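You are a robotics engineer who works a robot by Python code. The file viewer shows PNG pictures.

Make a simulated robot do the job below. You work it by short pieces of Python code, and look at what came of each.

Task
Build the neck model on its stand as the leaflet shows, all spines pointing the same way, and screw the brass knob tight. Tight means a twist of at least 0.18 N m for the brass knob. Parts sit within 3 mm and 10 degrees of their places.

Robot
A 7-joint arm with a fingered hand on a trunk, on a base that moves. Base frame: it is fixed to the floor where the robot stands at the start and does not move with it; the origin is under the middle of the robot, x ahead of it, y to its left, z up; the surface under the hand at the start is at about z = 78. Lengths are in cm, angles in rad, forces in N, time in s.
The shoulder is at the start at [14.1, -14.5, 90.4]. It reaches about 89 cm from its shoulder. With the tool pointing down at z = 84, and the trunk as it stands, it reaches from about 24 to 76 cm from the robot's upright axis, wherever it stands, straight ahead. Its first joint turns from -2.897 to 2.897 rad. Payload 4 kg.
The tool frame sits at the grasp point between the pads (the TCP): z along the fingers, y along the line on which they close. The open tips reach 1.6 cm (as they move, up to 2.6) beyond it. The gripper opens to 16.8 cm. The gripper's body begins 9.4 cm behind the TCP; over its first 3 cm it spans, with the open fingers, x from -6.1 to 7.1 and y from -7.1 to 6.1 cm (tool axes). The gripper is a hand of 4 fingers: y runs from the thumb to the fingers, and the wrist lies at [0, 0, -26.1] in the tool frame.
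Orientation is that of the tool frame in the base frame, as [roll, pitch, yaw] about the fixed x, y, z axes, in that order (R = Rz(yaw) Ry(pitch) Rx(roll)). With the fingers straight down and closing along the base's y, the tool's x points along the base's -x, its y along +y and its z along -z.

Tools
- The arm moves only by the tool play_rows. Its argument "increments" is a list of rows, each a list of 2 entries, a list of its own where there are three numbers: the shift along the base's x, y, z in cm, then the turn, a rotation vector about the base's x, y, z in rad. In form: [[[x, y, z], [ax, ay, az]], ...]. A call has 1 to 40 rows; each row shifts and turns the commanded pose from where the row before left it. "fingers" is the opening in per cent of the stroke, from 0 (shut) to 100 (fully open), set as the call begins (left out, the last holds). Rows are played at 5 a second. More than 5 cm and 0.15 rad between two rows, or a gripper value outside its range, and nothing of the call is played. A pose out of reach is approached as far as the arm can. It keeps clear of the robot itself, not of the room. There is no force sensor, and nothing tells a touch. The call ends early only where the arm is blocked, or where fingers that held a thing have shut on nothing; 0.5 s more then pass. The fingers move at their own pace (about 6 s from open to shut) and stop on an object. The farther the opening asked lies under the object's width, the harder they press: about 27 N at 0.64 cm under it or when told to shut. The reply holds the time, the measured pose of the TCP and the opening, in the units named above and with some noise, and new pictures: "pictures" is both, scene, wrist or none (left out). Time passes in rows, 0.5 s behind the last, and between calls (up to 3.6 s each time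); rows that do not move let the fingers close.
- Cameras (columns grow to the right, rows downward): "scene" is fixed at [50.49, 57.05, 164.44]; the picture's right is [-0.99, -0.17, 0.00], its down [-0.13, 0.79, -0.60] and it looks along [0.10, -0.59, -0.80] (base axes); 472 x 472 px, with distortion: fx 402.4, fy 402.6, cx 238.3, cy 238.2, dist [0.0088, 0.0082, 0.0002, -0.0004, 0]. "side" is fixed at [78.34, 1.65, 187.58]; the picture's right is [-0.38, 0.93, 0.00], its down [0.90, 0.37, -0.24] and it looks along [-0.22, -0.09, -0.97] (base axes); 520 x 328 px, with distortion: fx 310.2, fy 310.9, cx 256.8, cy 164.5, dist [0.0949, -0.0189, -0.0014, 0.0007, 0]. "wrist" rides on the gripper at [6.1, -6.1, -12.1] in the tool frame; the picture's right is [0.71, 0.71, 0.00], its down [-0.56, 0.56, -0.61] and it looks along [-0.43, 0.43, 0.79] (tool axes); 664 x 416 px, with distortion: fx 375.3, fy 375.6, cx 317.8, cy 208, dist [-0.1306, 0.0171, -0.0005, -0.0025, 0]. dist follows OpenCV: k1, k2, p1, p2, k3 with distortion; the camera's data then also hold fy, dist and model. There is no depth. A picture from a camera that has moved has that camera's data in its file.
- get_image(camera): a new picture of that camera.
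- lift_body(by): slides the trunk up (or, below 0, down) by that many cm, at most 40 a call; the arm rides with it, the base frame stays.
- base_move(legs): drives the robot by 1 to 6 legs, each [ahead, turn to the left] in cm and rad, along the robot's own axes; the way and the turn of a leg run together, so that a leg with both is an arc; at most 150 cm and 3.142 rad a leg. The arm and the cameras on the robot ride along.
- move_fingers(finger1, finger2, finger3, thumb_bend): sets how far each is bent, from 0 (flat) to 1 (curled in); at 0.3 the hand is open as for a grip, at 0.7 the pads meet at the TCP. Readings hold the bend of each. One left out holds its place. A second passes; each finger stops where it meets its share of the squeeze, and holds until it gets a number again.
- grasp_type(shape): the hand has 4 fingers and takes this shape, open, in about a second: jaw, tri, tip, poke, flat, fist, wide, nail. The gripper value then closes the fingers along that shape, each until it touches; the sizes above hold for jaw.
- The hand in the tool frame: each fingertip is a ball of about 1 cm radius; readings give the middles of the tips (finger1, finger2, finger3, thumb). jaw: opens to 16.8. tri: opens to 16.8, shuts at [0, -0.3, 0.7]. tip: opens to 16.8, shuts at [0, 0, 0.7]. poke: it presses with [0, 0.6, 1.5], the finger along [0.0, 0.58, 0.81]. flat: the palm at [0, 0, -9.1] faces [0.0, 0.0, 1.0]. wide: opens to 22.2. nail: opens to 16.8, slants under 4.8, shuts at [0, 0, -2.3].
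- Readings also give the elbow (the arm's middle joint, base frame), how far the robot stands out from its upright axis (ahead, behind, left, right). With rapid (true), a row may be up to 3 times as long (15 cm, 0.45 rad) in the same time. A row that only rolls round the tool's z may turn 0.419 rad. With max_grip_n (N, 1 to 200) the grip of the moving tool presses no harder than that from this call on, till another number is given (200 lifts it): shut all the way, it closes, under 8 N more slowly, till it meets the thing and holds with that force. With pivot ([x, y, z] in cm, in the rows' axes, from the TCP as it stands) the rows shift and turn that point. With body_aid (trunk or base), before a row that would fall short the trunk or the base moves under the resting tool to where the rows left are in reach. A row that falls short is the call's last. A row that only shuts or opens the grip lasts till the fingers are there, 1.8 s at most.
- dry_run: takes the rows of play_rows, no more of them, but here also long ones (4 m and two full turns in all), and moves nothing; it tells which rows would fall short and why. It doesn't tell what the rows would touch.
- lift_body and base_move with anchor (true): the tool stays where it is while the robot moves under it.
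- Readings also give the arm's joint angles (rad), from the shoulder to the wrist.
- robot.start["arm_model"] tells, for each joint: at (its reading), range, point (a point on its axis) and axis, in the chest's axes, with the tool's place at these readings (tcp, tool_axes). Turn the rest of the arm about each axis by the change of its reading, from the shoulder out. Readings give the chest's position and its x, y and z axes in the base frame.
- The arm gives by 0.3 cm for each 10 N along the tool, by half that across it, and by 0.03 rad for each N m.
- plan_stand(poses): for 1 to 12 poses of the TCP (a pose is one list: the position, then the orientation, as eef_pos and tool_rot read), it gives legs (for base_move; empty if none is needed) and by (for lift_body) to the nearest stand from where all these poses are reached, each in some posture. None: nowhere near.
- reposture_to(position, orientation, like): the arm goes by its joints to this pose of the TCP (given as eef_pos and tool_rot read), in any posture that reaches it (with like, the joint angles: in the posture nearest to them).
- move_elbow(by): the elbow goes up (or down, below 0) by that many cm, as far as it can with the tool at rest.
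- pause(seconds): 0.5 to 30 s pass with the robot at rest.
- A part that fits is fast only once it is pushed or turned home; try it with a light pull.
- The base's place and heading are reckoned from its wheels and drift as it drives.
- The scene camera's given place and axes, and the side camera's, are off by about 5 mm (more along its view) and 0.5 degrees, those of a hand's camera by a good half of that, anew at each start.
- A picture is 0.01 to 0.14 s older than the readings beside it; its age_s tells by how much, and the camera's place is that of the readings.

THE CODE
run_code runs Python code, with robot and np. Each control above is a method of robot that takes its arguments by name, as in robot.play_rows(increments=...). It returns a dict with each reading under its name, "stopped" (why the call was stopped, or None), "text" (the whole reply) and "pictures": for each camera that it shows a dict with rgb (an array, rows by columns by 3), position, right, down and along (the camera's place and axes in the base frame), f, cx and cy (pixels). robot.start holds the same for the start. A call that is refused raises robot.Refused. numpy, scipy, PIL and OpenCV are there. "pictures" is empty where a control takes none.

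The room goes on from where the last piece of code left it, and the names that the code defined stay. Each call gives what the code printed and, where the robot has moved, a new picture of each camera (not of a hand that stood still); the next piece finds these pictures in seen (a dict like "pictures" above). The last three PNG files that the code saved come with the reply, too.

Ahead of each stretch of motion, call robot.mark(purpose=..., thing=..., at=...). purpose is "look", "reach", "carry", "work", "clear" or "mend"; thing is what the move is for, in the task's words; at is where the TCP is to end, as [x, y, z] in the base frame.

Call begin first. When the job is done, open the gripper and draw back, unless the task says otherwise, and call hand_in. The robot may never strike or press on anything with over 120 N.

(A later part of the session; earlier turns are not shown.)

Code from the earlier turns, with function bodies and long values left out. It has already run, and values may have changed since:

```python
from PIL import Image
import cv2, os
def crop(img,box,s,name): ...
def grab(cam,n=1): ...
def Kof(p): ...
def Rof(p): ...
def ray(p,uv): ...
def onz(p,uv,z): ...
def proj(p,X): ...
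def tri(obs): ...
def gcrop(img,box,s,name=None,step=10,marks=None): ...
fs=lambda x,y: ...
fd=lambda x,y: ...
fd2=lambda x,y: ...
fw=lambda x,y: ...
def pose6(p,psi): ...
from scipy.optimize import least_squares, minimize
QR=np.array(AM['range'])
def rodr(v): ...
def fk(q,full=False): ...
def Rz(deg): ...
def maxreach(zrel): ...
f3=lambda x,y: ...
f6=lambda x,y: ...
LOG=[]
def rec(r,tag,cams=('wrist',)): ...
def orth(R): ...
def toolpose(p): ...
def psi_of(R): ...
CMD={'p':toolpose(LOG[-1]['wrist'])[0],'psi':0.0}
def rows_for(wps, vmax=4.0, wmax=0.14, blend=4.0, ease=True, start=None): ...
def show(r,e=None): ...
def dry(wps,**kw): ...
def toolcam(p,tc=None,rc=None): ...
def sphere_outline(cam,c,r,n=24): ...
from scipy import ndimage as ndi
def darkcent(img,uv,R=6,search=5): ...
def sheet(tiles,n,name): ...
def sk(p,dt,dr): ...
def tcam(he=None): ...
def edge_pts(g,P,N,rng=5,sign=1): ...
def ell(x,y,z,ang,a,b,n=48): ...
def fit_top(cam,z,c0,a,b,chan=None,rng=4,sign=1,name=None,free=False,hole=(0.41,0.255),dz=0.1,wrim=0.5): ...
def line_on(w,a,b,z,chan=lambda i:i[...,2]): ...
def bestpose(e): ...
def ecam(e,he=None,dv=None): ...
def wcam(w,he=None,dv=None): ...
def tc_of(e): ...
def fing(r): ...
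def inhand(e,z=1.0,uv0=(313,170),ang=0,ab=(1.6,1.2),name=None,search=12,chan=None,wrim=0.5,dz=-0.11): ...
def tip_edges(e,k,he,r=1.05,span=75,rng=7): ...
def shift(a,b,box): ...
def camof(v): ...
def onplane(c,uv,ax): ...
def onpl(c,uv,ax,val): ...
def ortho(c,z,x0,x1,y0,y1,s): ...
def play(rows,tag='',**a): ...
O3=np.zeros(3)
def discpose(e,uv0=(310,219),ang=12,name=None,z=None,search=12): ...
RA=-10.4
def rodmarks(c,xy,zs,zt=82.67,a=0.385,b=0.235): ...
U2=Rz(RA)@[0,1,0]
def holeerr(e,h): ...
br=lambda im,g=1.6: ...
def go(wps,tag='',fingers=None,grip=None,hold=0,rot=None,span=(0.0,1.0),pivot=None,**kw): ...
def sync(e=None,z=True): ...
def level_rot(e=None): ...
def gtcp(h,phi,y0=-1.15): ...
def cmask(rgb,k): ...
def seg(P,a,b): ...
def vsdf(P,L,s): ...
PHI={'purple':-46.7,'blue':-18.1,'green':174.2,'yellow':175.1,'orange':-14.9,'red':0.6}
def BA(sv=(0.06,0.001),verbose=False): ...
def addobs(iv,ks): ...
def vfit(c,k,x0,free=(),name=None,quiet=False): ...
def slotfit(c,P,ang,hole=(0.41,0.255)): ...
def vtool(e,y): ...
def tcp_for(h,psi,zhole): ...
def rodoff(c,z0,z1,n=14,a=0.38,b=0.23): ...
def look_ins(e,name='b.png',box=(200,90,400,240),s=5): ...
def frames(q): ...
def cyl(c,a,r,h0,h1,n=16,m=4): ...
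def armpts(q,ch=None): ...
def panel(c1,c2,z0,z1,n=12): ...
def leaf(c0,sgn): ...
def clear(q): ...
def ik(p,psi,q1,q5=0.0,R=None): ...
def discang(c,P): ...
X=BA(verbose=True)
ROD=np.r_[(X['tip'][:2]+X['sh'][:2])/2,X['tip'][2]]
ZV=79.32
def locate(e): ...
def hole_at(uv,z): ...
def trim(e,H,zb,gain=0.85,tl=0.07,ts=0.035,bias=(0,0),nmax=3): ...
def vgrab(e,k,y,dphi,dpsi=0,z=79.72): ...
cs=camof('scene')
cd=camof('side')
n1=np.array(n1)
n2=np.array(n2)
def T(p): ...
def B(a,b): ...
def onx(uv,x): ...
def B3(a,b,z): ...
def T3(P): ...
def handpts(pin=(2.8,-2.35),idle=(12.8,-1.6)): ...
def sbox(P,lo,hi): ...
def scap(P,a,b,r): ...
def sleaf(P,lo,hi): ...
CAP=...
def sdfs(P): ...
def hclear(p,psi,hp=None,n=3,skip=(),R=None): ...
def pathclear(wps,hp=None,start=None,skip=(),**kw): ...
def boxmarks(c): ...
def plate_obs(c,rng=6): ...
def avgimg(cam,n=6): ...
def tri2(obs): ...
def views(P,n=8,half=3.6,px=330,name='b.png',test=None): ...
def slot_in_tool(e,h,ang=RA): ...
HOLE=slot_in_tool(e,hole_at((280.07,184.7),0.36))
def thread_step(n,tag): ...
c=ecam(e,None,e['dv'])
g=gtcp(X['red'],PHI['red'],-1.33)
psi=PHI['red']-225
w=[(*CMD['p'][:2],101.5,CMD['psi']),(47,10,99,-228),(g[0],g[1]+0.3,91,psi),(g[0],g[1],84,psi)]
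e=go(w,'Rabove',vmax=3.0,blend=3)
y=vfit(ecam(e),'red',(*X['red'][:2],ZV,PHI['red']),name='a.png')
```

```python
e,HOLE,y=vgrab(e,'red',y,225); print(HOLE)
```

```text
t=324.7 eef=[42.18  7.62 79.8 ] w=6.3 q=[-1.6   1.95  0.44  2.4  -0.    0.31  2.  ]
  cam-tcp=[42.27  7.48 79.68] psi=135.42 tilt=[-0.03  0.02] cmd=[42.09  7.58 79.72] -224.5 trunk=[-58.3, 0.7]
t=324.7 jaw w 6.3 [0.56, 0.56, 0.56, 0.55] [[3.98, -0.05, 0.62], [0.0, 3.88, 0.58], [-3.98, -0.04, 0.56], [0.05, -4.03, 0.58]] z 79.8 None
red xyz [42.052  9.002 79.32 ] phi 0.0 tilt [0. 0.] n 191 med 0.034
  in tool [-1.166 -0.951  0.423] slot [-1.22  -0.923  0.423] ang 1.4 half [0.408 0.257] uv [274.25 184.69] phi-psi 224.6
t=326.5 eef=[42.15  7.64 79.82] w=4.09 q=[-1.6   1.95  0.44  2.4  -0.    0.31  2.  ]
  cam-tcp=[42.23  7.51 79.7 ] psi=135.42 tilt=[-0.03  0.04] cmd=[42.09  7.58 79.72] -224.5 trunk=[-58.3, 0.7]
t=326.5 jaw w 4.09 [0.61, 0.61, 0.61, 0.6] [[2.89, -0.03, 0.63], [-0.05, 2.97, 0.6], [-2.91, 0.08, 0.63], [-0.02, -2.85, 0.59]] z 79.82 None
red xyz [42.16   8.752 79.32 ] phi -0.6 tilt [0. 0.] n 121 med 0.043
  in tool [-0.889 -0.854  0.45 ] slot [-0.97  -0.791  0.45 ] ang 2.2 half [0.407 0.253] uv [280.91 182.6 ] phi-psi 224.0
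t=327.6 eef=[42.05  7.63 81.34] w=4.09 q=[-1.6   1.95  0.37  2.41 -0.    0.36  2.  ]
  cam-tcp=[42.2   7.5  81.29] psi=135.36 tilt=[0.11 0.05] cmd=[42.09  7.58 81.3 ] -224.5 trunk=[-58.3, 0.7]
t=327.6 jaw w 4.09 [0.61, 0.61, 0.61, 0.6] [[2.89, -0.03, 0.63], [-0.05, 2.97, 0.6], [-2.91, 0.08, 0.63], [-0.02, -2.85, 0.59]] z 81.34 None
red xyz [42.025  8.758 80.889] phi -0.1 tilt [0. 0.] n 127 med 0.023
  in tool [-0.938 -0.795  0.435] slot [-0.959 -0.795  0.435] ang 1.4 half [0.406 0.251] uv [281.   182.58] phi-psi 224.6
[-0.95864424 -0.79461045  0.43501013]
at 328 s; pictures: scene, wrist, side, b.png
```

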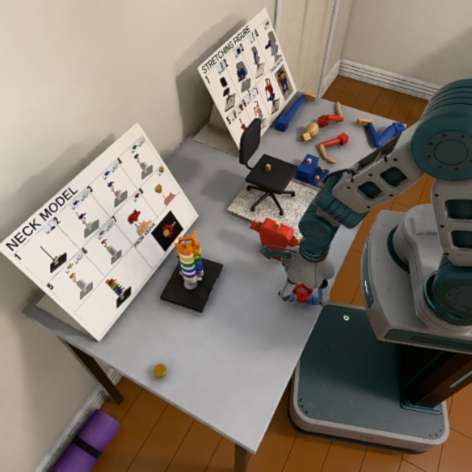

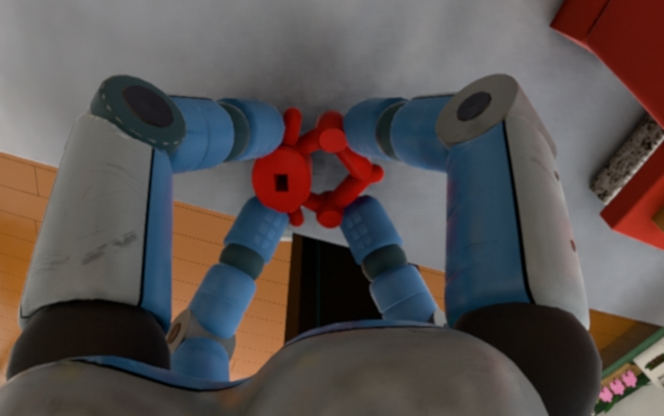

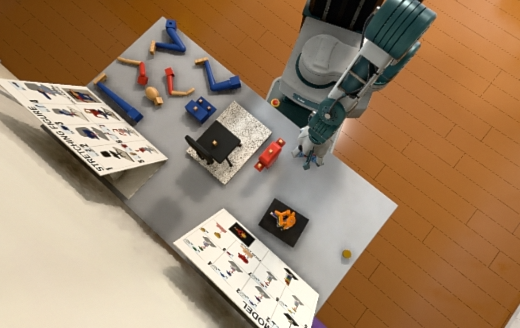

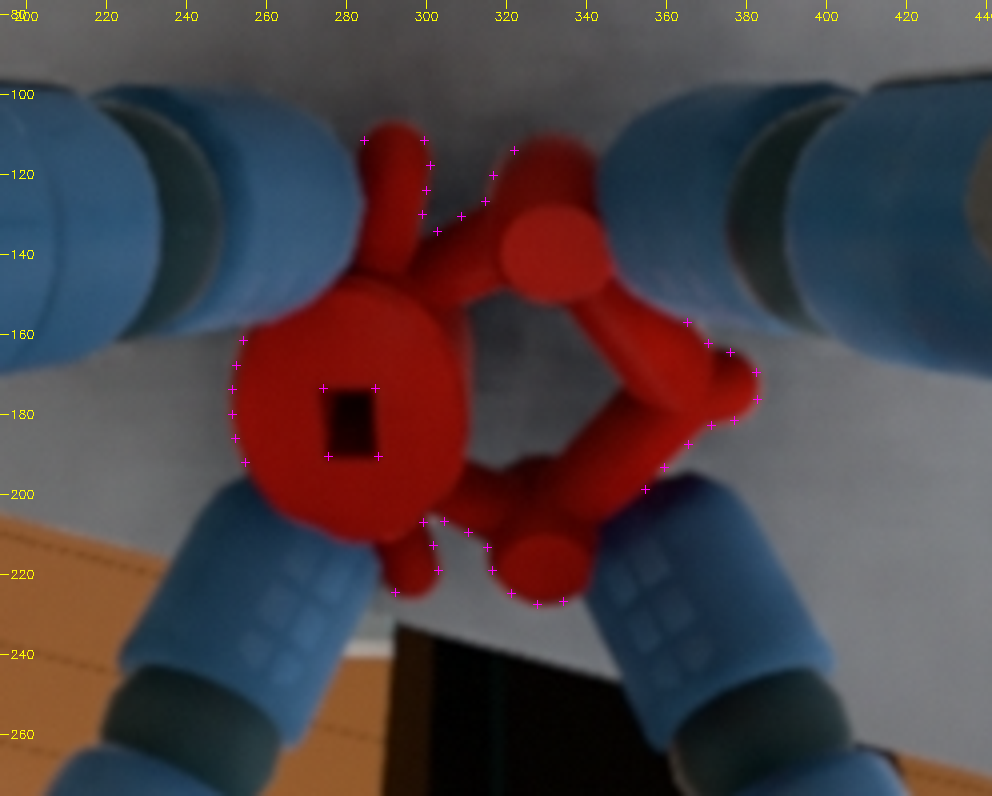

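```python
psi=RA-225.3; t=tcp_for(HOLE,psi,ROD[2]+3.0)
w=[(42.8,8.6,92,-226),(56,9.3,101.5,-232),(t[0],t[1],101.2,psi),(*t,psi)]
pathclear(w,handpts((2.9,.65),(2.9,.65)),vmax=3.0,blend=5)
txt=robot.dry_run(increments=rows_for(w,vmax=3.0,blend=5))['text']; print(txt)
if 'every row is in reach' in txt:
    robot.mark(purpose='carry',thing='red vertebra',at=[float(t[0]),float(t[1]),96.3])
    e=go(w,'Rhover',vmax=3.0,blend=5); fing(e['r']); print(clear(e['r']['joint angles']))
    h1=slot_in_tool(e,HOLE); H=holeerr(e,HOLE); look_ins(e,box=(220,60,420,240))
```

```text
16 rows [(2.24, 'rod', 'f3d', 15), (2.63, 'torso', 'f1p', 0), (4.04, 'spine', 'f2d', 15), (11.42, 'plate', 'f2p', 0), (15.8, 'leaf1', 'f1p', 15)]
every row is in reach
fingertips at the last pose, as now bent (base frame): [[70.6, 5.3, 99.4], [66.5, 6.0, 99.4], [67.4, 10.1, 99.3], [71.4, 9.3, 99.4]]
t=331.3 eef=[ 69.03   7.82 100.  ] w=4.09 q=[-1.1   1.25  0.5   1.36  0.01  1.27  2.38]
  cam-tcp=[ 69.07   7.84 100.06] psi=124.57 tilt=[-0.03 -0.1 ] cmd=[68.95  7.72 99.94] -235.7 trunk=[-58.3, 0.7]
t=331.3 jaw w 4.09 [0.61, 0.61, 0.61, 0.6] [[3.03, -0.09, 0.57], [-0.05, 2.97, 0.6], [-2.88, 0.03, 0.58], [-0.02, -2.85, 0.59]] z 100.0 None
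{'chair': (27.6, 'neck'), 'leaf1': (24.1, 'neck'), 'leaf2': (49.7, 'neck')}
  slot [-0.944 -0.79   0.435] ang -8.6 [0.409 0.253] uv [281.33 182.43]
hole [69.184  9.098 99.604] err long 0.096 short 0.154 dv [0.006 0.035] {1: 23, 3: 23}
at 331 s; pictures: scene, wrist, side, b.png
```

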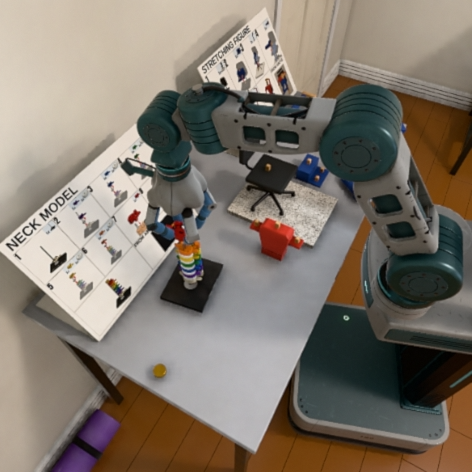

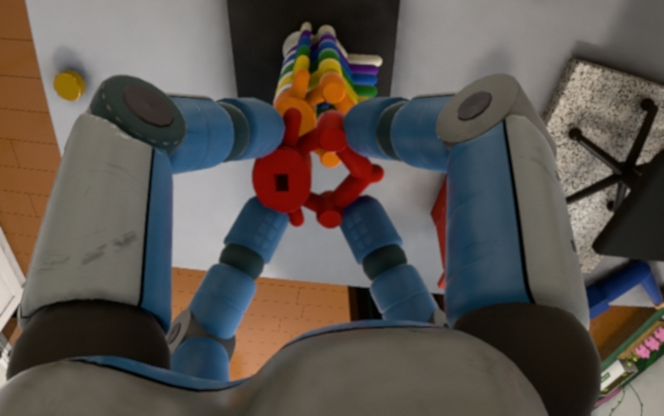

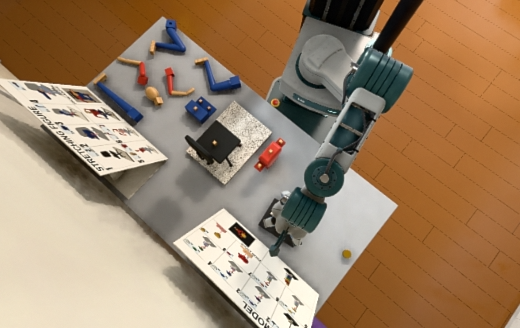

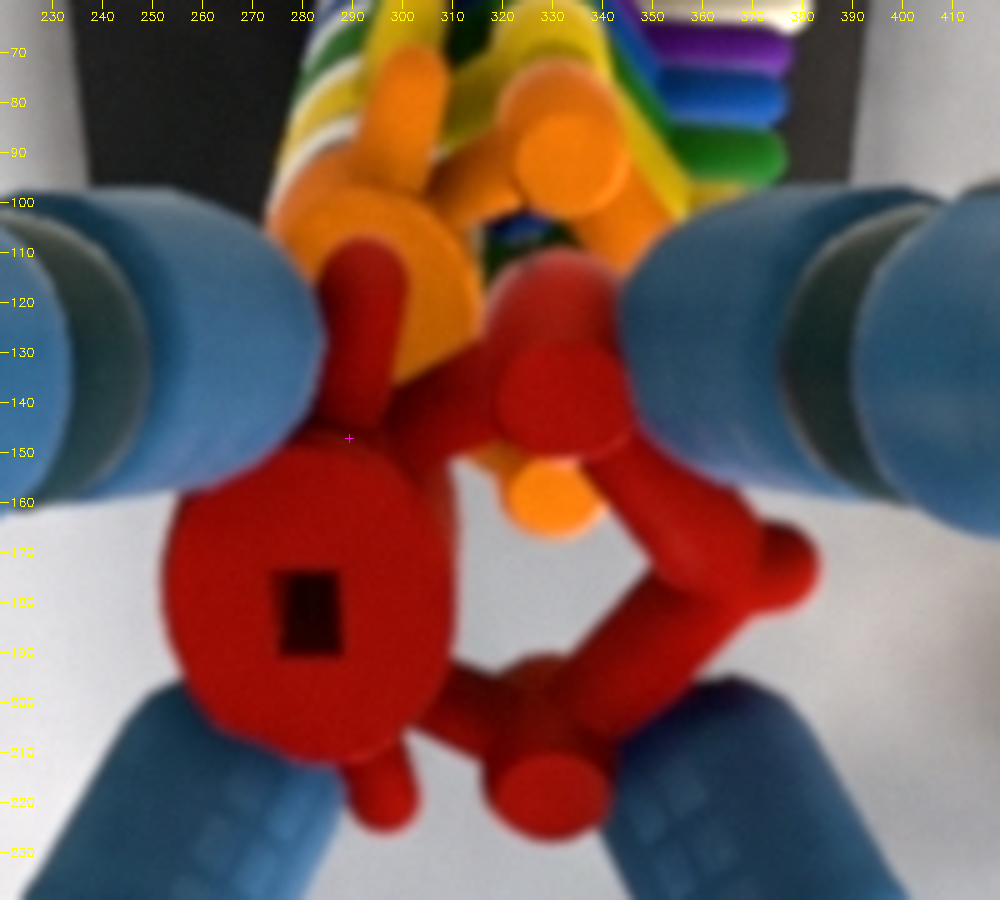

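```python
HOLE=h1; H=holeerr(e,HOLE); c_=-0.65*(H-ROD)
e=play([([c_[0],c_[1],-0.65],[0,0,-0.012]),([0,0,-0.4],O3)],'Rnear'); H=holeerr(e,HOLE)
e,H,ok=trim(e,H,1.5,ts=0.05,tl=0.11,gain=0.65); print(ok)
if ok:
    e,H,dz=thread_step(int(round((H[2]-97.15)/0.25)),'Rstud'); h1=slot_in_tool(e,HOLE); print(dz)
    if np.linalg.norm(h1-HOLE)<0.1 and dz<0.2:
        n=5; e=play([([0,0,-(H[2]-95.93)/n],O3)]*n,'Rsh'); H=holeerr(e,HOLE); fing(e['r'])
look_ins(e,box=(220,60,420,240))
```

```text
hole [69.189  9.083 99.604] err long 0.103 short 0.141 dv [0.006 0.035] {1: 23, 3: 23}
t=332.2 eef=[68.98  7.74 99.03] w=4.09 q=[-1.1   1.26  0.51  1.39  0.    1.24  2.39]
  cam-tcp=[69.06  7.64 98.96] psi=123.70 tilt=[ 0.   -0.14] cmd=[68.86  7.65 98.89] -236.4 trunk=[-58.3, 0.7]
hole [69.139  8.883 98.567] err long 0.091 short -0.065 dv [-0.001 -0.005] {1: 23, 3: 22}
t=332.9 eef=[68.86  7.77 98.78] w=4.11 q=[-1.11  1.27  0.51  1.4   0.    1.23  2.39]
  cam-tcp=[68.94  7.85 98.72] psi=123.71 tilt=[ 0.   -0.08] cmd=[68.81  7.7  98.69] -236.4 trunk=[-58.3, 0.7]
hole [69.029  8.982 98.32 ] err long -0.035 short 0.012 dv [-0.003 -0.016] {1: 23, 3: 22}
True
t=334.4 eef=[69.09  7.69 97.64] w=4.09 q=[-1.11  1.27  0.53  1.41  0.    1.2   2.39]
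  cam-tcp=[69.05  7.64 97.6 ] psi=123.77 tilt=[ 0.08 -0.01] cmd=[68.81  7.7  97.44] -236.4 trunk=[-58.3, 0.7]
hole [69.174  8.833 97.191] err long 0.134 short -0.108 dv [-0.004 -0.023] {1: 22, 3: 21}
  slot [-0.976 -0.788  0.435] ang -11.0 [0.411 0.257] uv [280.84 182.94]
0.19047865325755708
t=335.9 eef=[68.85  7.77 96.5 ] w=4.12 q=[-1.12  1.28  0.54  1.43  0.    1.16  2.39]
  cam-tcp=[68.83  7.66 96.31] psi=123.77 tilt=[0.11 0.  ] cmd=[68.81  7.7  96.17] -236.4 trunk=[-58.3, 0.7]
hole [68.978  8.882 95.963] err long -0.068 short -0.096 dv [-0.002 -0.012] {1: 21, 3: 20}
t=335.9 jaw w 4.12 [0.61, 0.61, 0.61, 0.6] [[3.0, -0.06, 0.6], [0.03, 3.04, 0.52], [-2.88, 0.03, 0.58], [-0.02, -2.85, 0.59]] z 96.5 None
at 336 s; pictures: scene, wrist, side, b.png
```

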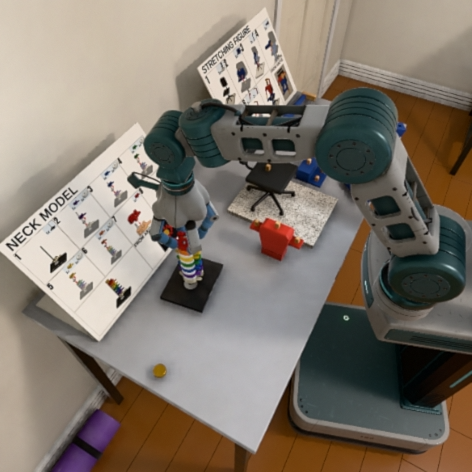

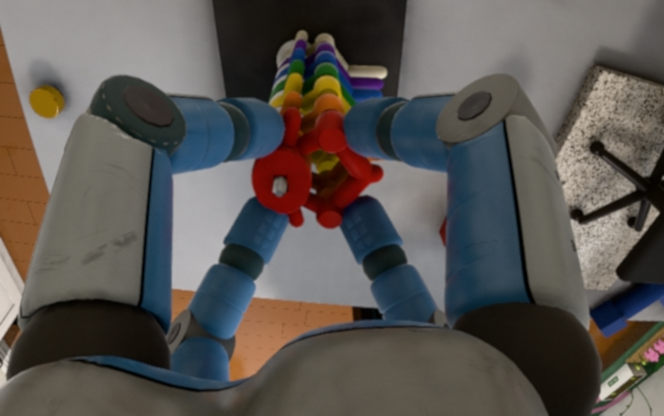

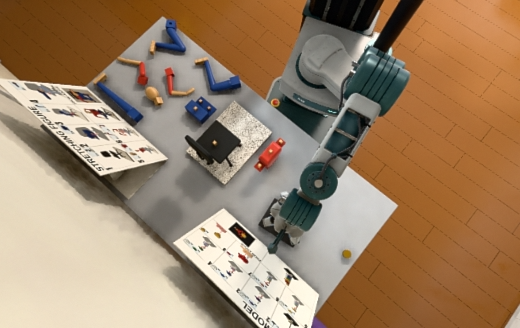

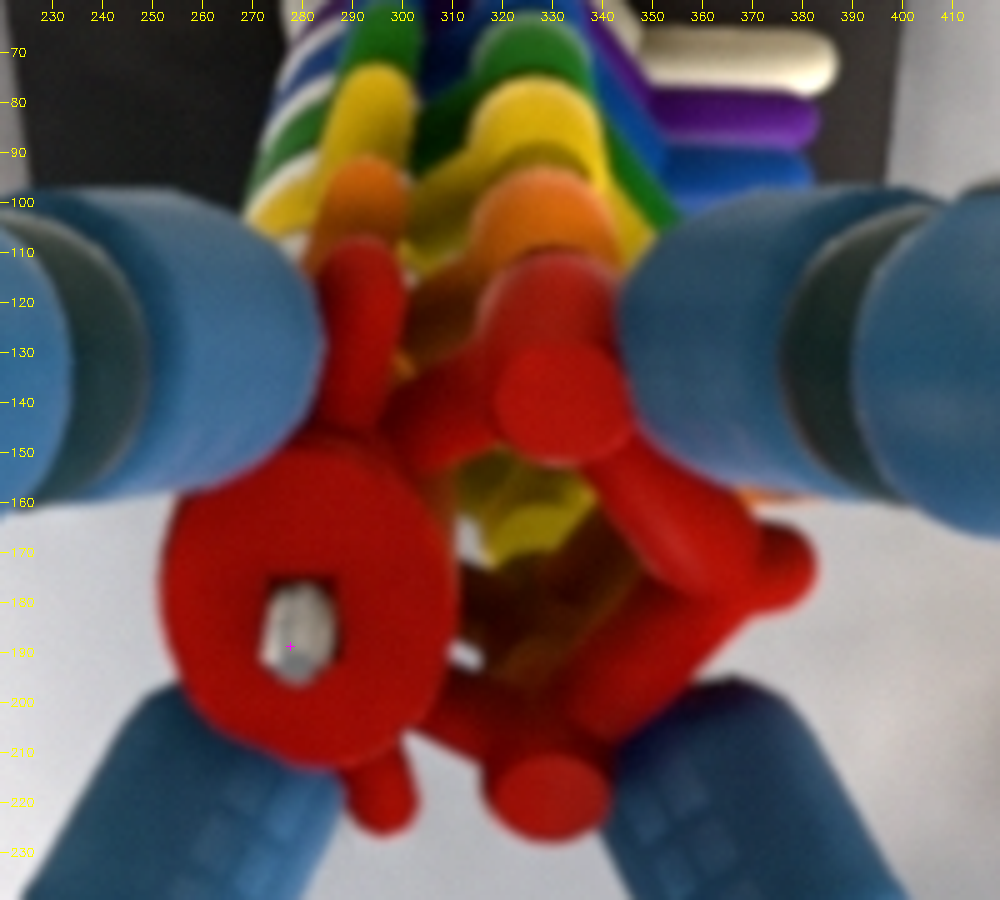

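```python
robot.mark(purpose='clear',thing='red vertebra',at=[float(CMD['p'][0]),float(CMD['p'][1]),101.0])
e=play([(O3,O3)]*2,'Rrel',fingers=36,max_grip_n=10); fing(e['r']); locate(e)
c=ecam(e,None,e['dv']); gcrop(br(e['wrist']['rgb'],1.3),(220,90,420,250),5,'a.png',marks=np.vstack([proj(c,ROD).reshape(1,2),proj(c,[np.r_[ROD[:2],95.8]+Rz(RA)@[1.6*np.cos(a),1.2*np.sin(a),0] for a in np.arange(0,6.28,0.3)])]))
views(np.array([70.7,31.0,79.0]),half=2.4,name='b.png')
print([(i,x['tag']) for i,x in enumerate(LOG) if x['tag'] in('Ghover','Yhover','Gstud','d4hover','Yrel','d3hover','trim')])
```

```text
t=337.0 eef=[68.84  7.57 96.3 ] w=6.08 q=[-1.12  1.28  0.55  1.43  0.    1.16  2.39]
  cam-tcp=[68.92  7.71 96.32] psi=123.62 tilt=[ 0.07 -0.1 ] cmd=[68.81  7.7  96.17] -236.4 trunk=[-58.3, 0.7]
t=337.0 jaw w 6.08 [0.56, 0.56, 0.56, 0.55] [[3.92, -0.08, 0.57], [0.05, 3.99, 0.78], [-4.08, 0.0, 0.69], [0.03, -3.98, 0.76]] z 96.3 None
[(82, 'trim'), (83, 'trim'), (108, 'd3hover'), (110, 'trim'), (119, 'Ghover'), (121, 'Gstud'), (134, 'trim'), (135, 'trim'), (136, 'trim'), (145, 'Yhover'), (147, 'trim'), (148, 'trim'), (152, 'Yrel'), (167, 'd4hover'), (169, 'trim'), (180, 'trim'), (181, 'trim'), (182, 'trim'), (194, 'trim')]
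at 337 s; pictures: scene, wrist, side, a.png, b.png
```

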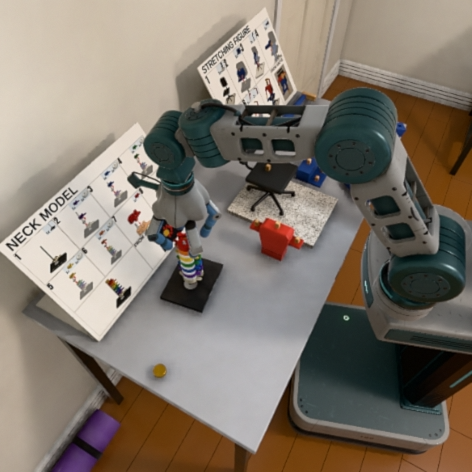

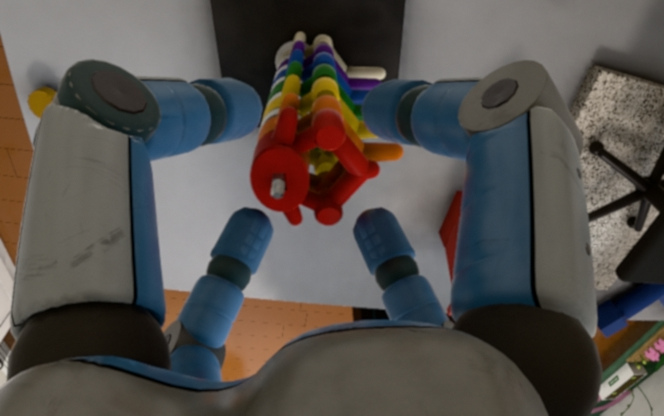

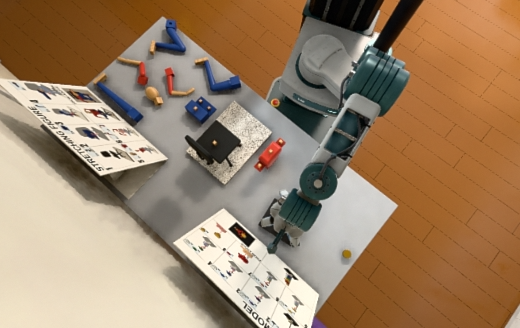

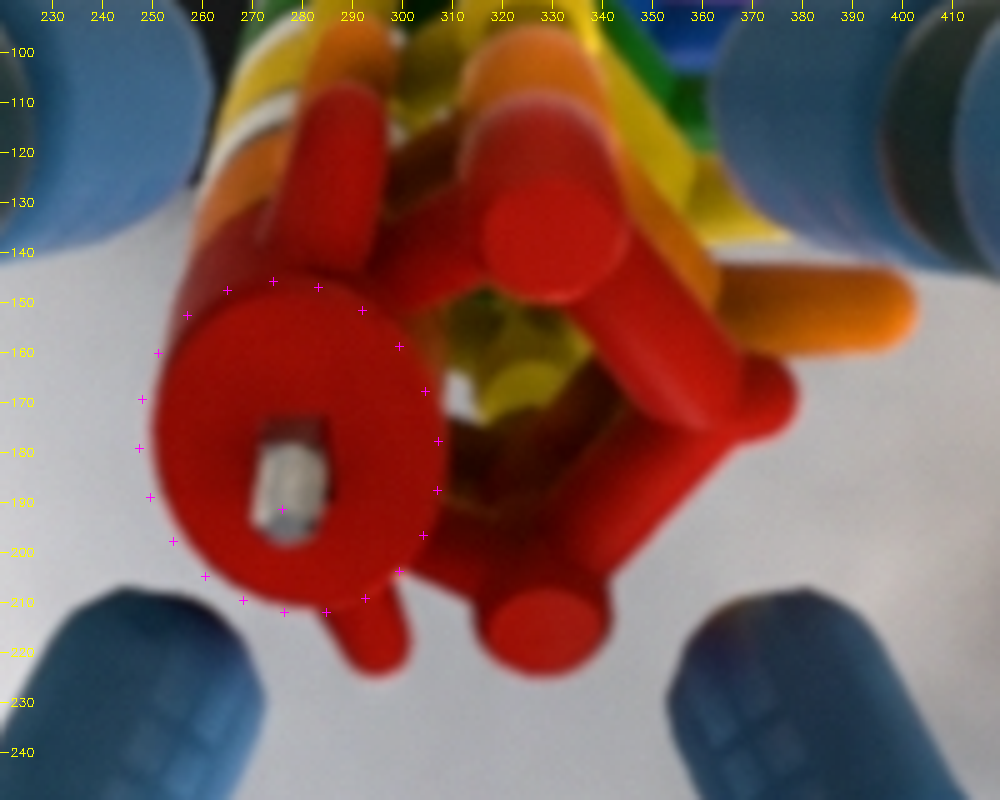

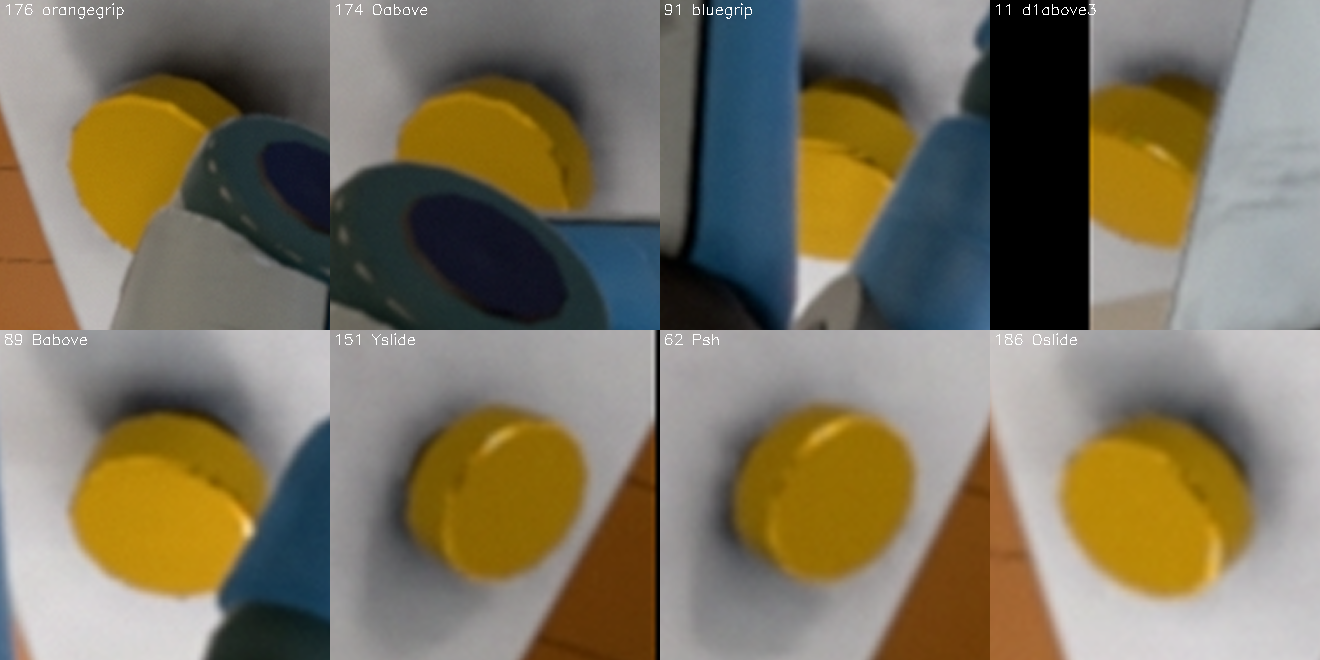

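```python
def leafview(c,b0,b1,s0,s1,px):
    bs=np.arange(b1,b0,-1/px); ss=np.arange(s1,s0,-1/px); Bg,Sg=np.meshgrid(bs,ss)
    P=np.c_[(72.5+.5*Sg.ravel())[:,None]*n1[:2]+Bg.ravel()[:,None]*n2[:2],77.9+.866*Sg.ravel()]
    uv=proj(c,P).reshape(*Bg.shape,2).astype(np.float32); return cv2.remap(c['rgb'],uv[...,0],uv[...,1],cv2.INTER_CUBIC)
c=dict(cs); c['rgb']=cs['rgb']
Image.fromarray(np.hstack([leafview(c,11,53,0,31,18),leafview(ecam(LOG[145]),11,53,0,31,18)])).save('a.png')
def kmask(rgb):
    a=rgb.astype(float); return (a[...,0]>2.2*a[...,2]+12)&(a[...,1]>0.62*a[...,0])&(a[...,1]<0.86*a[...,0])
def kedges(c,P,rad=1.9):
    rgb=c['rgb']; m=kmask(rgb); uv=proj(c,P).ravel(); sc=375/((P-c['position'])@c['along'])
    yy,xx=np.mgrid[:m.shape[0],:m.shape[1]]; m=m&(np.hypot(xx-uv[0],yy-uv[1])<rad*sc); m=ndi.binary_opening(ndi.binary_fill_holes(m),iterations=2)
    cs_,_=cv2.findContours(m.astype(np.uint8),cv2.RETR_EXTERNAL,cv2.CHAIN_APPROX_NONE); Pp=max(cs_,key=len)[:,0].astype(float)
    ms=ndi.gaussian_filter(m.astype(float),2); gy,gx=np.gradient(ms); N=-np.c_[gx[Pp[:,1].astype(int),Pp[:,0].astype(int)],gy[Pp[:,1].astype(int),Pp[:,0].astype(int)]]; N/=np.linalg.norm(N,axis=1)[:,None]+1e-9
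    img=rgb.astype(float); Q,st=edge_pts(img@[0.5,0.3,-0.8],Pp,N,2.5,1)
    O=np.clip(np.round(Q+4*N).astype(int),0,[m.shape[1]-1,m.shape[0]-1]); oc=img[O[:,1],O[:,0]]
    return Q,N,oc
def ksdf(c,Q,x,y,zt,r,h):
    d=ray(c,Q); o=c['position']; zs=np.linspace(zt-h,zt,15); t=(zs[None]-o[2])/d[:,2:3]; Pp=o+t[...,None]*d[:,None]
    return (np.hypot(Pp[...,0]-x,Pp[...,1]-y)-r).min(1)
K0=np.array([70.7,31.0,79.1]); KO=[]
for i in (89,151,62,186,119,145,96,94,150):
    c=ecam(LOG[i]); Q,N,oc=kedges(c,K0); ok=(np.ptp(oc,axis=1)<22); KO.append((c,Q[ok])); print(i,ok.sum(),end='; ')
s=least_squares(lambda x:np.concatenate([ksdf(c,Q,x[0]+x[5+2*j],x[1]+x[6+2*j],*x[2:5]) for j,(c,Q) in enumerate(KO)]+[x[5:]*0.6]),[70.7,31,79.6,1.2,1.0]+[0]*2*len(KO),loss='soft_l1',f_scale=0.03)
print(np.round(s.x,2),np.median(np.abs(s.fun))); KN=s.x[:5]
c=ecam(LOG[11]); uv=proj(c,K0).ravel(); mk=[[KN[0]+r*np.cos(a),KN[1]+r*np.sin(a),z] for a in np.arange(0,6.28,0.3) for r,z in((KN[3],KN[2]),(KN[3],KN[2]-KN[4]),(0.7,77.8))]
gcrop(br(c['rgb'],1.5),(0,int(uv[1])-45,70,int(uv[1])+45),10,'b.png',step=10,marks=proj(c,mk))
```

```text
89 99; 151 105; 62 97; 186 94; 119 87; 145 86; 96 93; 94 84; 150 95; [70.59 30.65 79.97  1.27  1.02  0.23  0.05 -0.1  -0.04 -0.08 -0.04  0.03  0.02 -0.05 -0.03 -0.02  0.02  0.09 -0.06  0.04  0.03 -0.01  0.03] 0.014821254924474614
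at 337 s; pictures: a.png, b.png
```

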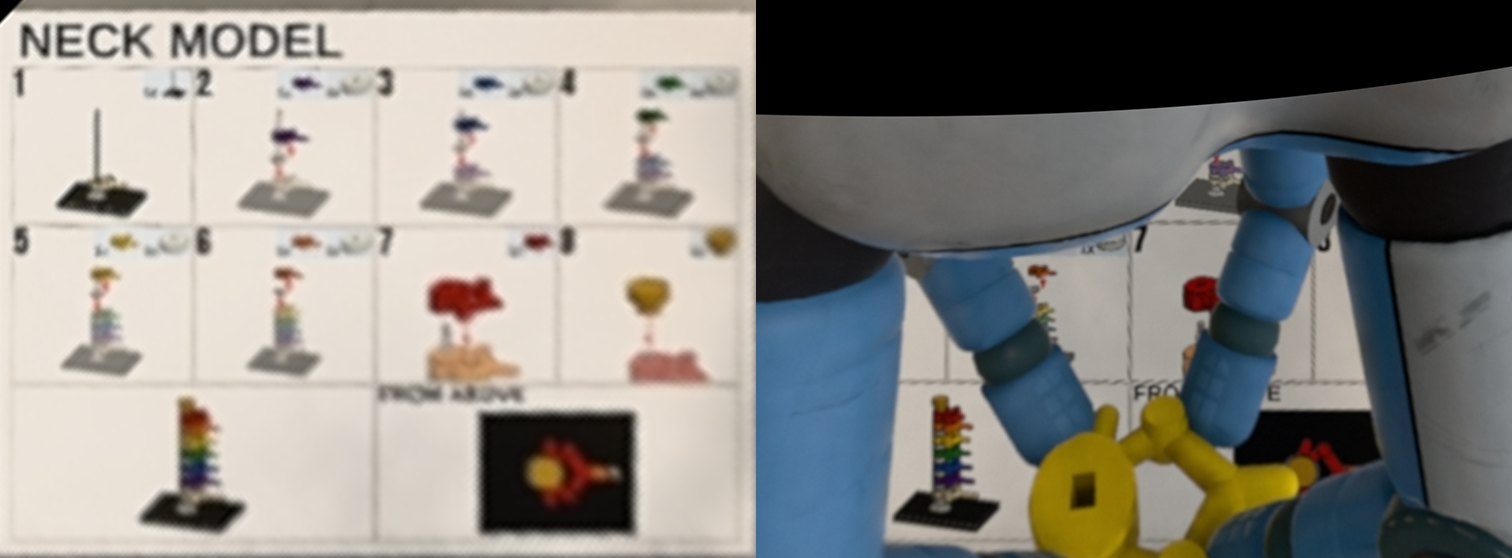

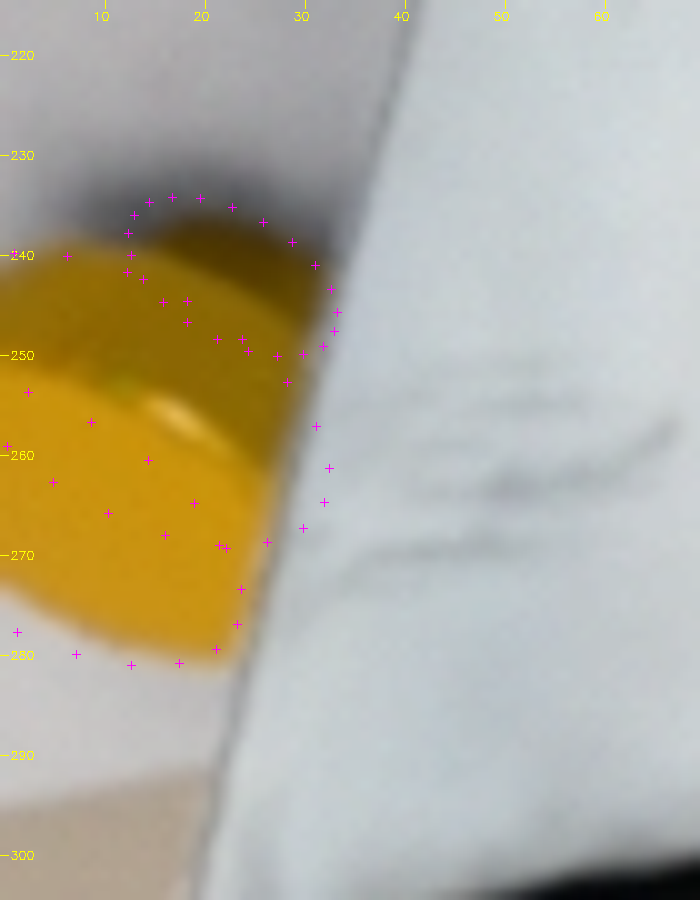

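```python
CAP['spine']=((*T(ROD)[0],94.3),(*T(ROD-3.5*U2)[0],94.3),1.5)
w=[(*CMD['p'][:2],101.5,CMD['psi']),(70.3,26,101,-150),(KN[0],KN[1],90,-105),(KN[0],KN[1],83.2,-90)]
pathclear(w,handpts((4,.65),(4,.65)),vmax=3.0,blend=3,wmax=0.145)
txt=robot.dry_run(increments=rows_for(w,vmax=3.0,blend=3,wmax=0.145)+[[[0,0,-3.2],[0,0,0]]])['text']; print(txt)
def kfit(e,K,free_z=False,name=None):
    c=ecam(e); Q,N,oc=kedges(c,np.r_[K[:2],K[2]-0.5]); ok=((oc[:,2]-oc[:,0])/(oc.sum(1)+10)<0.1); Q=Q[ok]
    f_=lambda x:ksdf(c,Q,x[0],x[1],K[2],*(x[2:4] if free_z else K[3:5]))
    s=least_squares(f_,np.r_[K[:2],K[3:5]] if free_z else K[:2],loss='soft_l1',f_scale=0.02); Kn=np.array(K,float); Kn[:2]=s.x[:2]
    if free_z: Kn[3:5]=s.x[2:4]
    p,R=bestpose(e); print('knob',np.round(Kn,3),'n',len(Q),'med %.3f'%np.median(np.abs(s.fun)),'tool',np.round(R.T@(Kn[:3]-p),3))
    if name:
        uv=proj(c,Kn[:3]).ravel(); gcrop(br(c['rgb'],1.3),(int(uv[0])-60,int(uv[1])-55,int(uv[0])+60,int(uv[1])+45),8,name,step=10,marks=proj(c,[[Kn[0]+Kn[3]*np.cos(a),Kn[1]+Kn[3]*np.sin(a),z] for a in np.arange(0,6.28,0.39) for z in(Kn[2],Kn[2]-Kn[4])]))
    return Kn
if 'every row is in reach' in txt:
    robot.mark(purpose='reach',thing='brass knob',at=[float(KN[0]),float(KN[1]),80.15])
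    e=go(w,'Kabove',vmax=3.0,blend=3,wmax=0.145); fing(e['r']); Kn=kfit(e,KN,True,'a.png')
```

```text
21 rows [(0.72, 'spine', 'f1d', 0), (1.72, 'rod', 'f3d', 0), (11.43, 'leaf1', 'f2p', 20), (13.44, 'torso', 'f2d', 0), (20.86, 'back', 'f2p', 0)]
every row is in reach
fingertips at the last pose, as now bent (base frame): [[70.6, 34.5, 79.5], [74.6, 30.6, 79.4], [70.6, 26.6, 79.4], [66.6, 30.6, 79.4]]
t=341.7 eef=[70.63 30.58 83.23] w=6.07 q=[-1.12  0.78  0.91  1.29  0.    0.94  0.32]
  cam-tcp=[70.57 30.59 83.12] psi=-89.70 tilt=[-0.03 -0.12] cmd=[70.59 30.65 83.2 ] -90.0 trunk=[-58.3, 0.7]
t=341.7 jaw w 6.07 [0.56, 0.56, 0.56, 0.55] [[3.92, -0.08, 0.57], [0.05, 3.99, 0.78], [-4.08, 0.0, 0.69], [0.03, -3.98, 0.76]] z 83.23 None
knob [70.553 31.031 79.969  1.308  0.948] n 166 med 0.010 tool [ 0.504 -0.048  3.212]
at 342 s; pictures: scene, wrist, side, a.png
```

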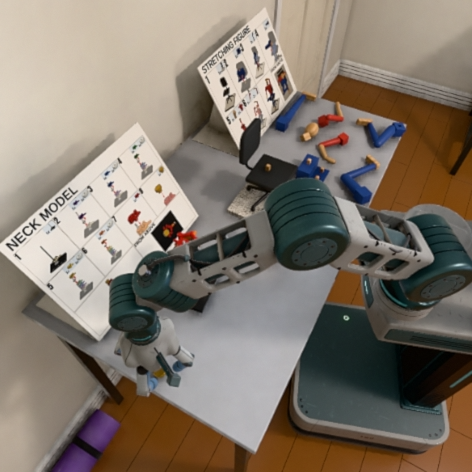

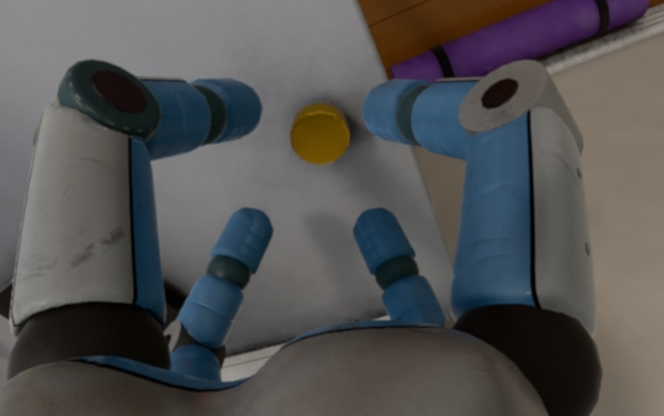

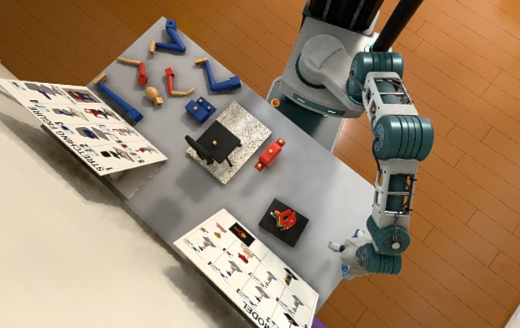

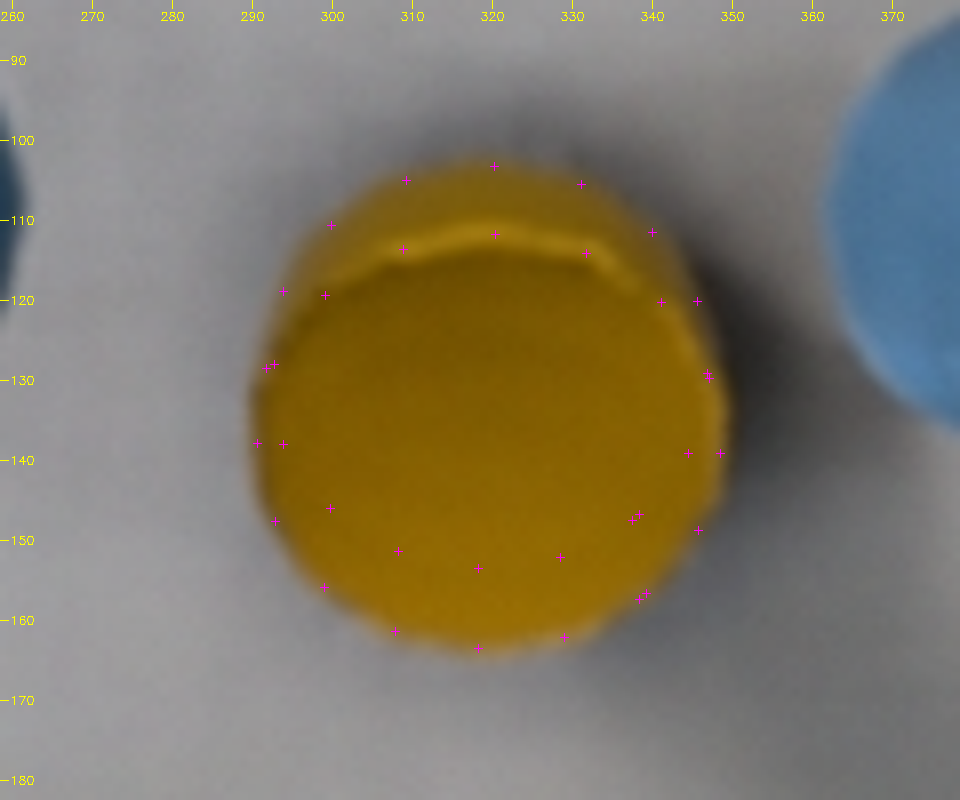

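```python
KO2=[]
for i in (len(LOG)-1,174,175,177,89,151,62,186,119,96):
    c=ecam(LOG[i]); Q,N,oc=kedges(c,K0); ok=(np.ptp(oc,axis=1)<16)&(oc.mean(1)>70)|(i==len(LOG)-1); KO2.append((c,Q[ok])); print(i,ok.sum(),end='; ')
s=least_squares(lambda x:np.concatenate([ksdf(c,Q,x[0]+x[5+2*j],x[1]+x[6+2*j],*x[2:5]) for j,(c,Q) in enumerate(KO2)]+[x[5:]*0.6]),[70.7,31,79.6,1.2,1.0]+[0]*2*len(KO2),loss='soft_l1',f_scale=0.05)
print(np.round(s.x,2),np.median(np.abs(s.fun))); KN=s.x[:5]
```

```text
198 166; 174 34; 175 58; 177 64; 89 69; 151 88; 62 86; 186 85; 119 86; 96 75; [70.63 30.64 79.99  1.29  0.98 -0.08  0.39  0.06  0.11  0.09 -0.03  0.04  0.07  0.19  0.03 -0.15 -0.07 -0.13 -0.06 -0.   -0.01 -0.1  -0.04  0.06 -0.09] 0.014729944223108804
at 342 s; pictures: none, as the robot has not moved
```

```python
for zt in (79.3,79.45,79.6,79.75,79.9,80.05):
    A=np.array([least_squares(lambda x:ksdf(c,Q,70.6+x[0],31+x[1],zt,x[2],x[3]),[0.01,0.01,1.3,1.0],loss='soft_l1',f_scale=0.03).x for j,(c,Q) in enumerate(KO2) if j!=1])
    print(zt,np.round(A.mean(0),3),np.round(A.std(0),3),np.round(A[0],3),np.round(A[:,1],2))
```

```text
79.3 [0.01  0.125 1.324 0.915] [0.158 0.136 0.028 0.287] [ 0.205 -0.212  1.365  0.993] [-0.21  0.19  0.16  0.19  0.18  0.11  0.29  0.03  0.19]
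79.45 [0.017 0.032 1.307 0.98 ] [0.11  0.091 0.04  0.095] [ 0.149 -0.157  1.352  0.983] [-0.16  0.12  0.06  0.08  0.05 -0.01  0.15 -0.07  0.06]
79.6 [ 0.02  -0.066  1.296  1.187] [0.071 0.057 0.042 0.526] [ 0.092 -0.103  1.339  0.974] [-0.1   0.01 -0.04 -0.03 -0.08 -0.12  0.02 -0.17 -0.08]
79.75 [ 0.022 -0.164  1.286  0.961] [0.064 0.066 0.042 0.11 ] [ 0.036 -0.049  1.326  0.965] [-0.05 -0.11 -0.15 -0.13 -0.21 -0.24 -0.12 -0.27 -0.21]
79.9 [ 0.02  -0.267  1.283  0.863] [0.087 0.107 0.027 0.285] [-0.021  0.005  1.313  0.955] [ 0.01 -0.27 -0.25 -0.24 -0.34 -0.35 -0.26 -0.37 -0.34]
80.05 [ 0.028 -0.36   1.265  1.055] [0.146 0.158 0.047 0.213] [-0.077  0.06   1.3    0.946] [ 0.06 -0.33 -0.35 -0.34 -0.47 -0.46 -0.4  -0.46 -0.48]
at 342 s; pictures: none, as the robot has not moved
```

```python
KN=kfit(e,np.array([70.66,30.9,79.66,1.33,0.97])); p,R=bestpose(e); g=KN[:2]+0.5*(CMD['p'][:2]-p[:2])
e=go([(*g,81.2,-90),(*g,79.97,-90)],'Kdown',vmax=1.3,fingers=26,grip=10); fing(e['r']); KN=kfit(e,KN)
p,R=bestpose(e); d=KN[:2]-p[:2]; print(d,p)
e=play([([d[0]*.7,d[1]*.7,0],O3),(O3,O3),(O3,O3),(O3,O3)],'Kgrip',fingers=0,max_grip_n=8); fing(e['r']); KN=kfit(e,KN,name='a.png'); print(bestpose(e)[0])
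```

```text
knob [70.669 30.918 79.66   1.33   0.97 ] n 166 med 0.012 tool [0.392 0.068 3.52 ]
t=342.9 eef=[70.76 30.93 80.06] w=4.39 q=[-1.1   0.76  0.98  1.27  0.    0.89  0.34]
  cam-tcp=[70.73 30.93 80.01] psi=-89.73 tilt=[-0.04 -0.09] cmd=[70.66 30.98 79.97] -90.0 trunk=[-58.3, 0.7]
t=342.9 jaw w 4.39 [0.6, 0.6, 0.6, 0.6] [[3.09, -0.04, 0.54], [-0.05, 3.15, 0.72], [-3.15, 0.06, 0.64], [0.03, -3.16, 0.7]] z 80.06 None
knob [70.621 30.923 79.66   1.33   0.97 ] n 200 med 0.026 tool [ 0.018 -0.134  0.41 ]
[-0.13437959  0.01718886] [70.7557006  30.90565713 80.07042154]
t=344.9 eef=[70.59 30.98 80.1 ] w=2.26 q=[-1.1   0.76  0.98  1.28  0.    0.88  0.34]
  cam-tcp=[70.63 30.89 80.12] psi=-89.71 tilt=[ 0.09 -0.21] cmd=[70.57 30.99 79.97] -90.0 trunk=[-58.3, 0.7]
t=344.9 jaw w 2.26 [0.65, 0.64, 0.65, 0.65] [[2.03, 0.0, 0.53], [-0.02, 2.12, 0.68], [-2.08, -0.02, 0.66], [-0.04, -1.96, 0.65]] z 80.1 None
knob [70.712 30.852 79.66   1.33   0.97 ] n 45 med 0.031 tool [-0.051  0.119  0.438]
[70.59267595 30.90338763 80.09736024]
at 345 s; pictures: scene, wrist, side, a.png
```

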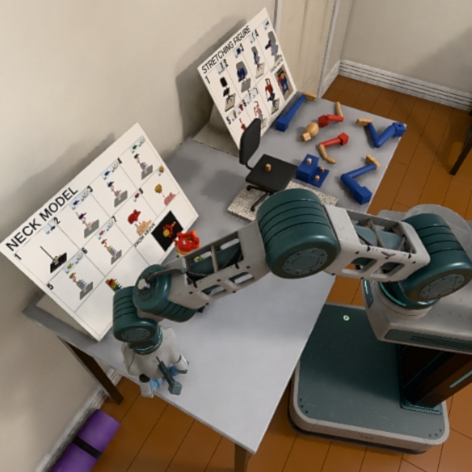

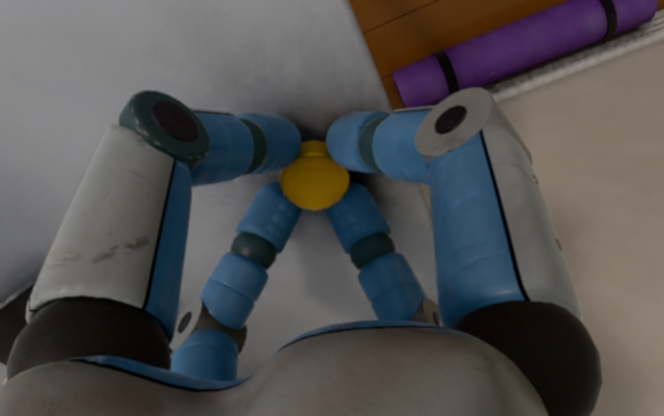

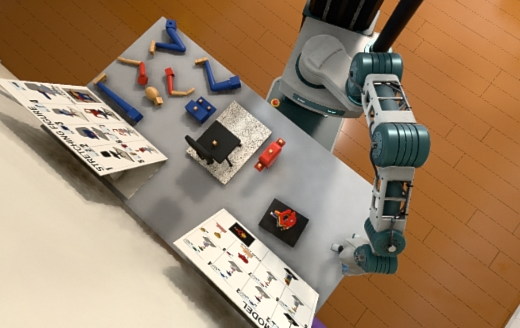

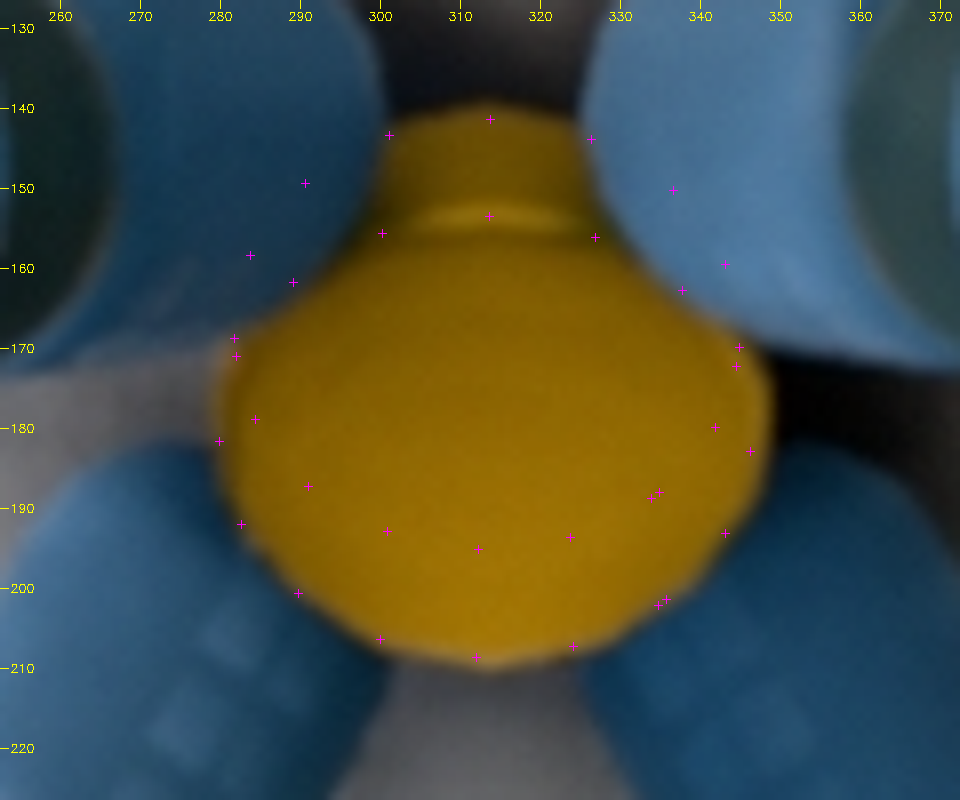

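```python
iK=len(LOG)-1
robot.mark(purpose='carry',thing='brass knob',at=[float(ROD[0]),float(ROD[1]),98.6])
e=go([(*CMD['p'][:2],81.4,CMD['psi'])],'Klift',vmax=0.7); fing(e['r'])
for zt in (79.6,79.7,79.8,79.9):
    for i in (iK-2,iK-1): kfit(LOG[i],np.array([70.66,30.9,zt,1.33,0.97]),True)
Image.fromarray(np.hstack([cv2.resize(br(LOG[i]['wrist']['rgb'],1.5)[120:230,260:370],None,fx=4,fy=4,interpolation=cv2.INTER_CUBIC) for i in (iK-1,iK,iK+1)])).save('a.png')
```

```text
t=346.2 eef=[70.51 30.97 81.42] w=2.3 q=[-1.1   0.76  0.94  1.29  0.    0.91  0.33]
  cam-tcp=[70.47 30.99 81.33] psi=-89.75 tilt=[ 0.03 -0.12] cmd=[70.57 30.99 81.4 ] -90.0 trunk=[-58.3, 0.7]
t=346.2 jaw w 2.3 [0.65, 0.65, 0.65, 0.65] [[2.03, 0.0, 0.53], [-0.02, 2.12, 0.68], [-1.87, -0.04, 0.71], [-0.04, -1.96, 0.65]] z 81.42 None
knob [70.692 30.897 79.6    1.34   0.971] n 166 med 0.011 tool [0.371 0.09  3.58 ]
knob [70.66  30.882 79.6    1.347  1.042] n 200 med 0.010 tool [-0.022 -0.096  0.47 ]
knob [70.654 30.934 79.7    1.331  0.965] n 166 med 0.011 tool [0.407 0.053 3.48 ]
knob [70.614 30.931 79.7    1.337  1.034] n 200 med 0.010 tool [ 0.026 -0.141  0.37 ]
knob [70.617 30.97  79.8    1.322  0.959] n 166 med 0.011 tool [0.443 0.015 3.38 ]
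knob [70.569 30.979 79.8    1.326  1.025] n 200 med 0.010 tool [ 0.074 -0.187  0.27 ]
knob [70.579 31.006 79.9    1.314  0.953] n 166 med 0.010 tool [ 0.48  -0.022  3.28 ]
knob [70.523 31.027 79.9    1.315  1.017] n 200 med 0.010 tool [ 0.123 -0.232  0.17 ]
at 346 s; pictures: scene, wrist, side, a.png
```

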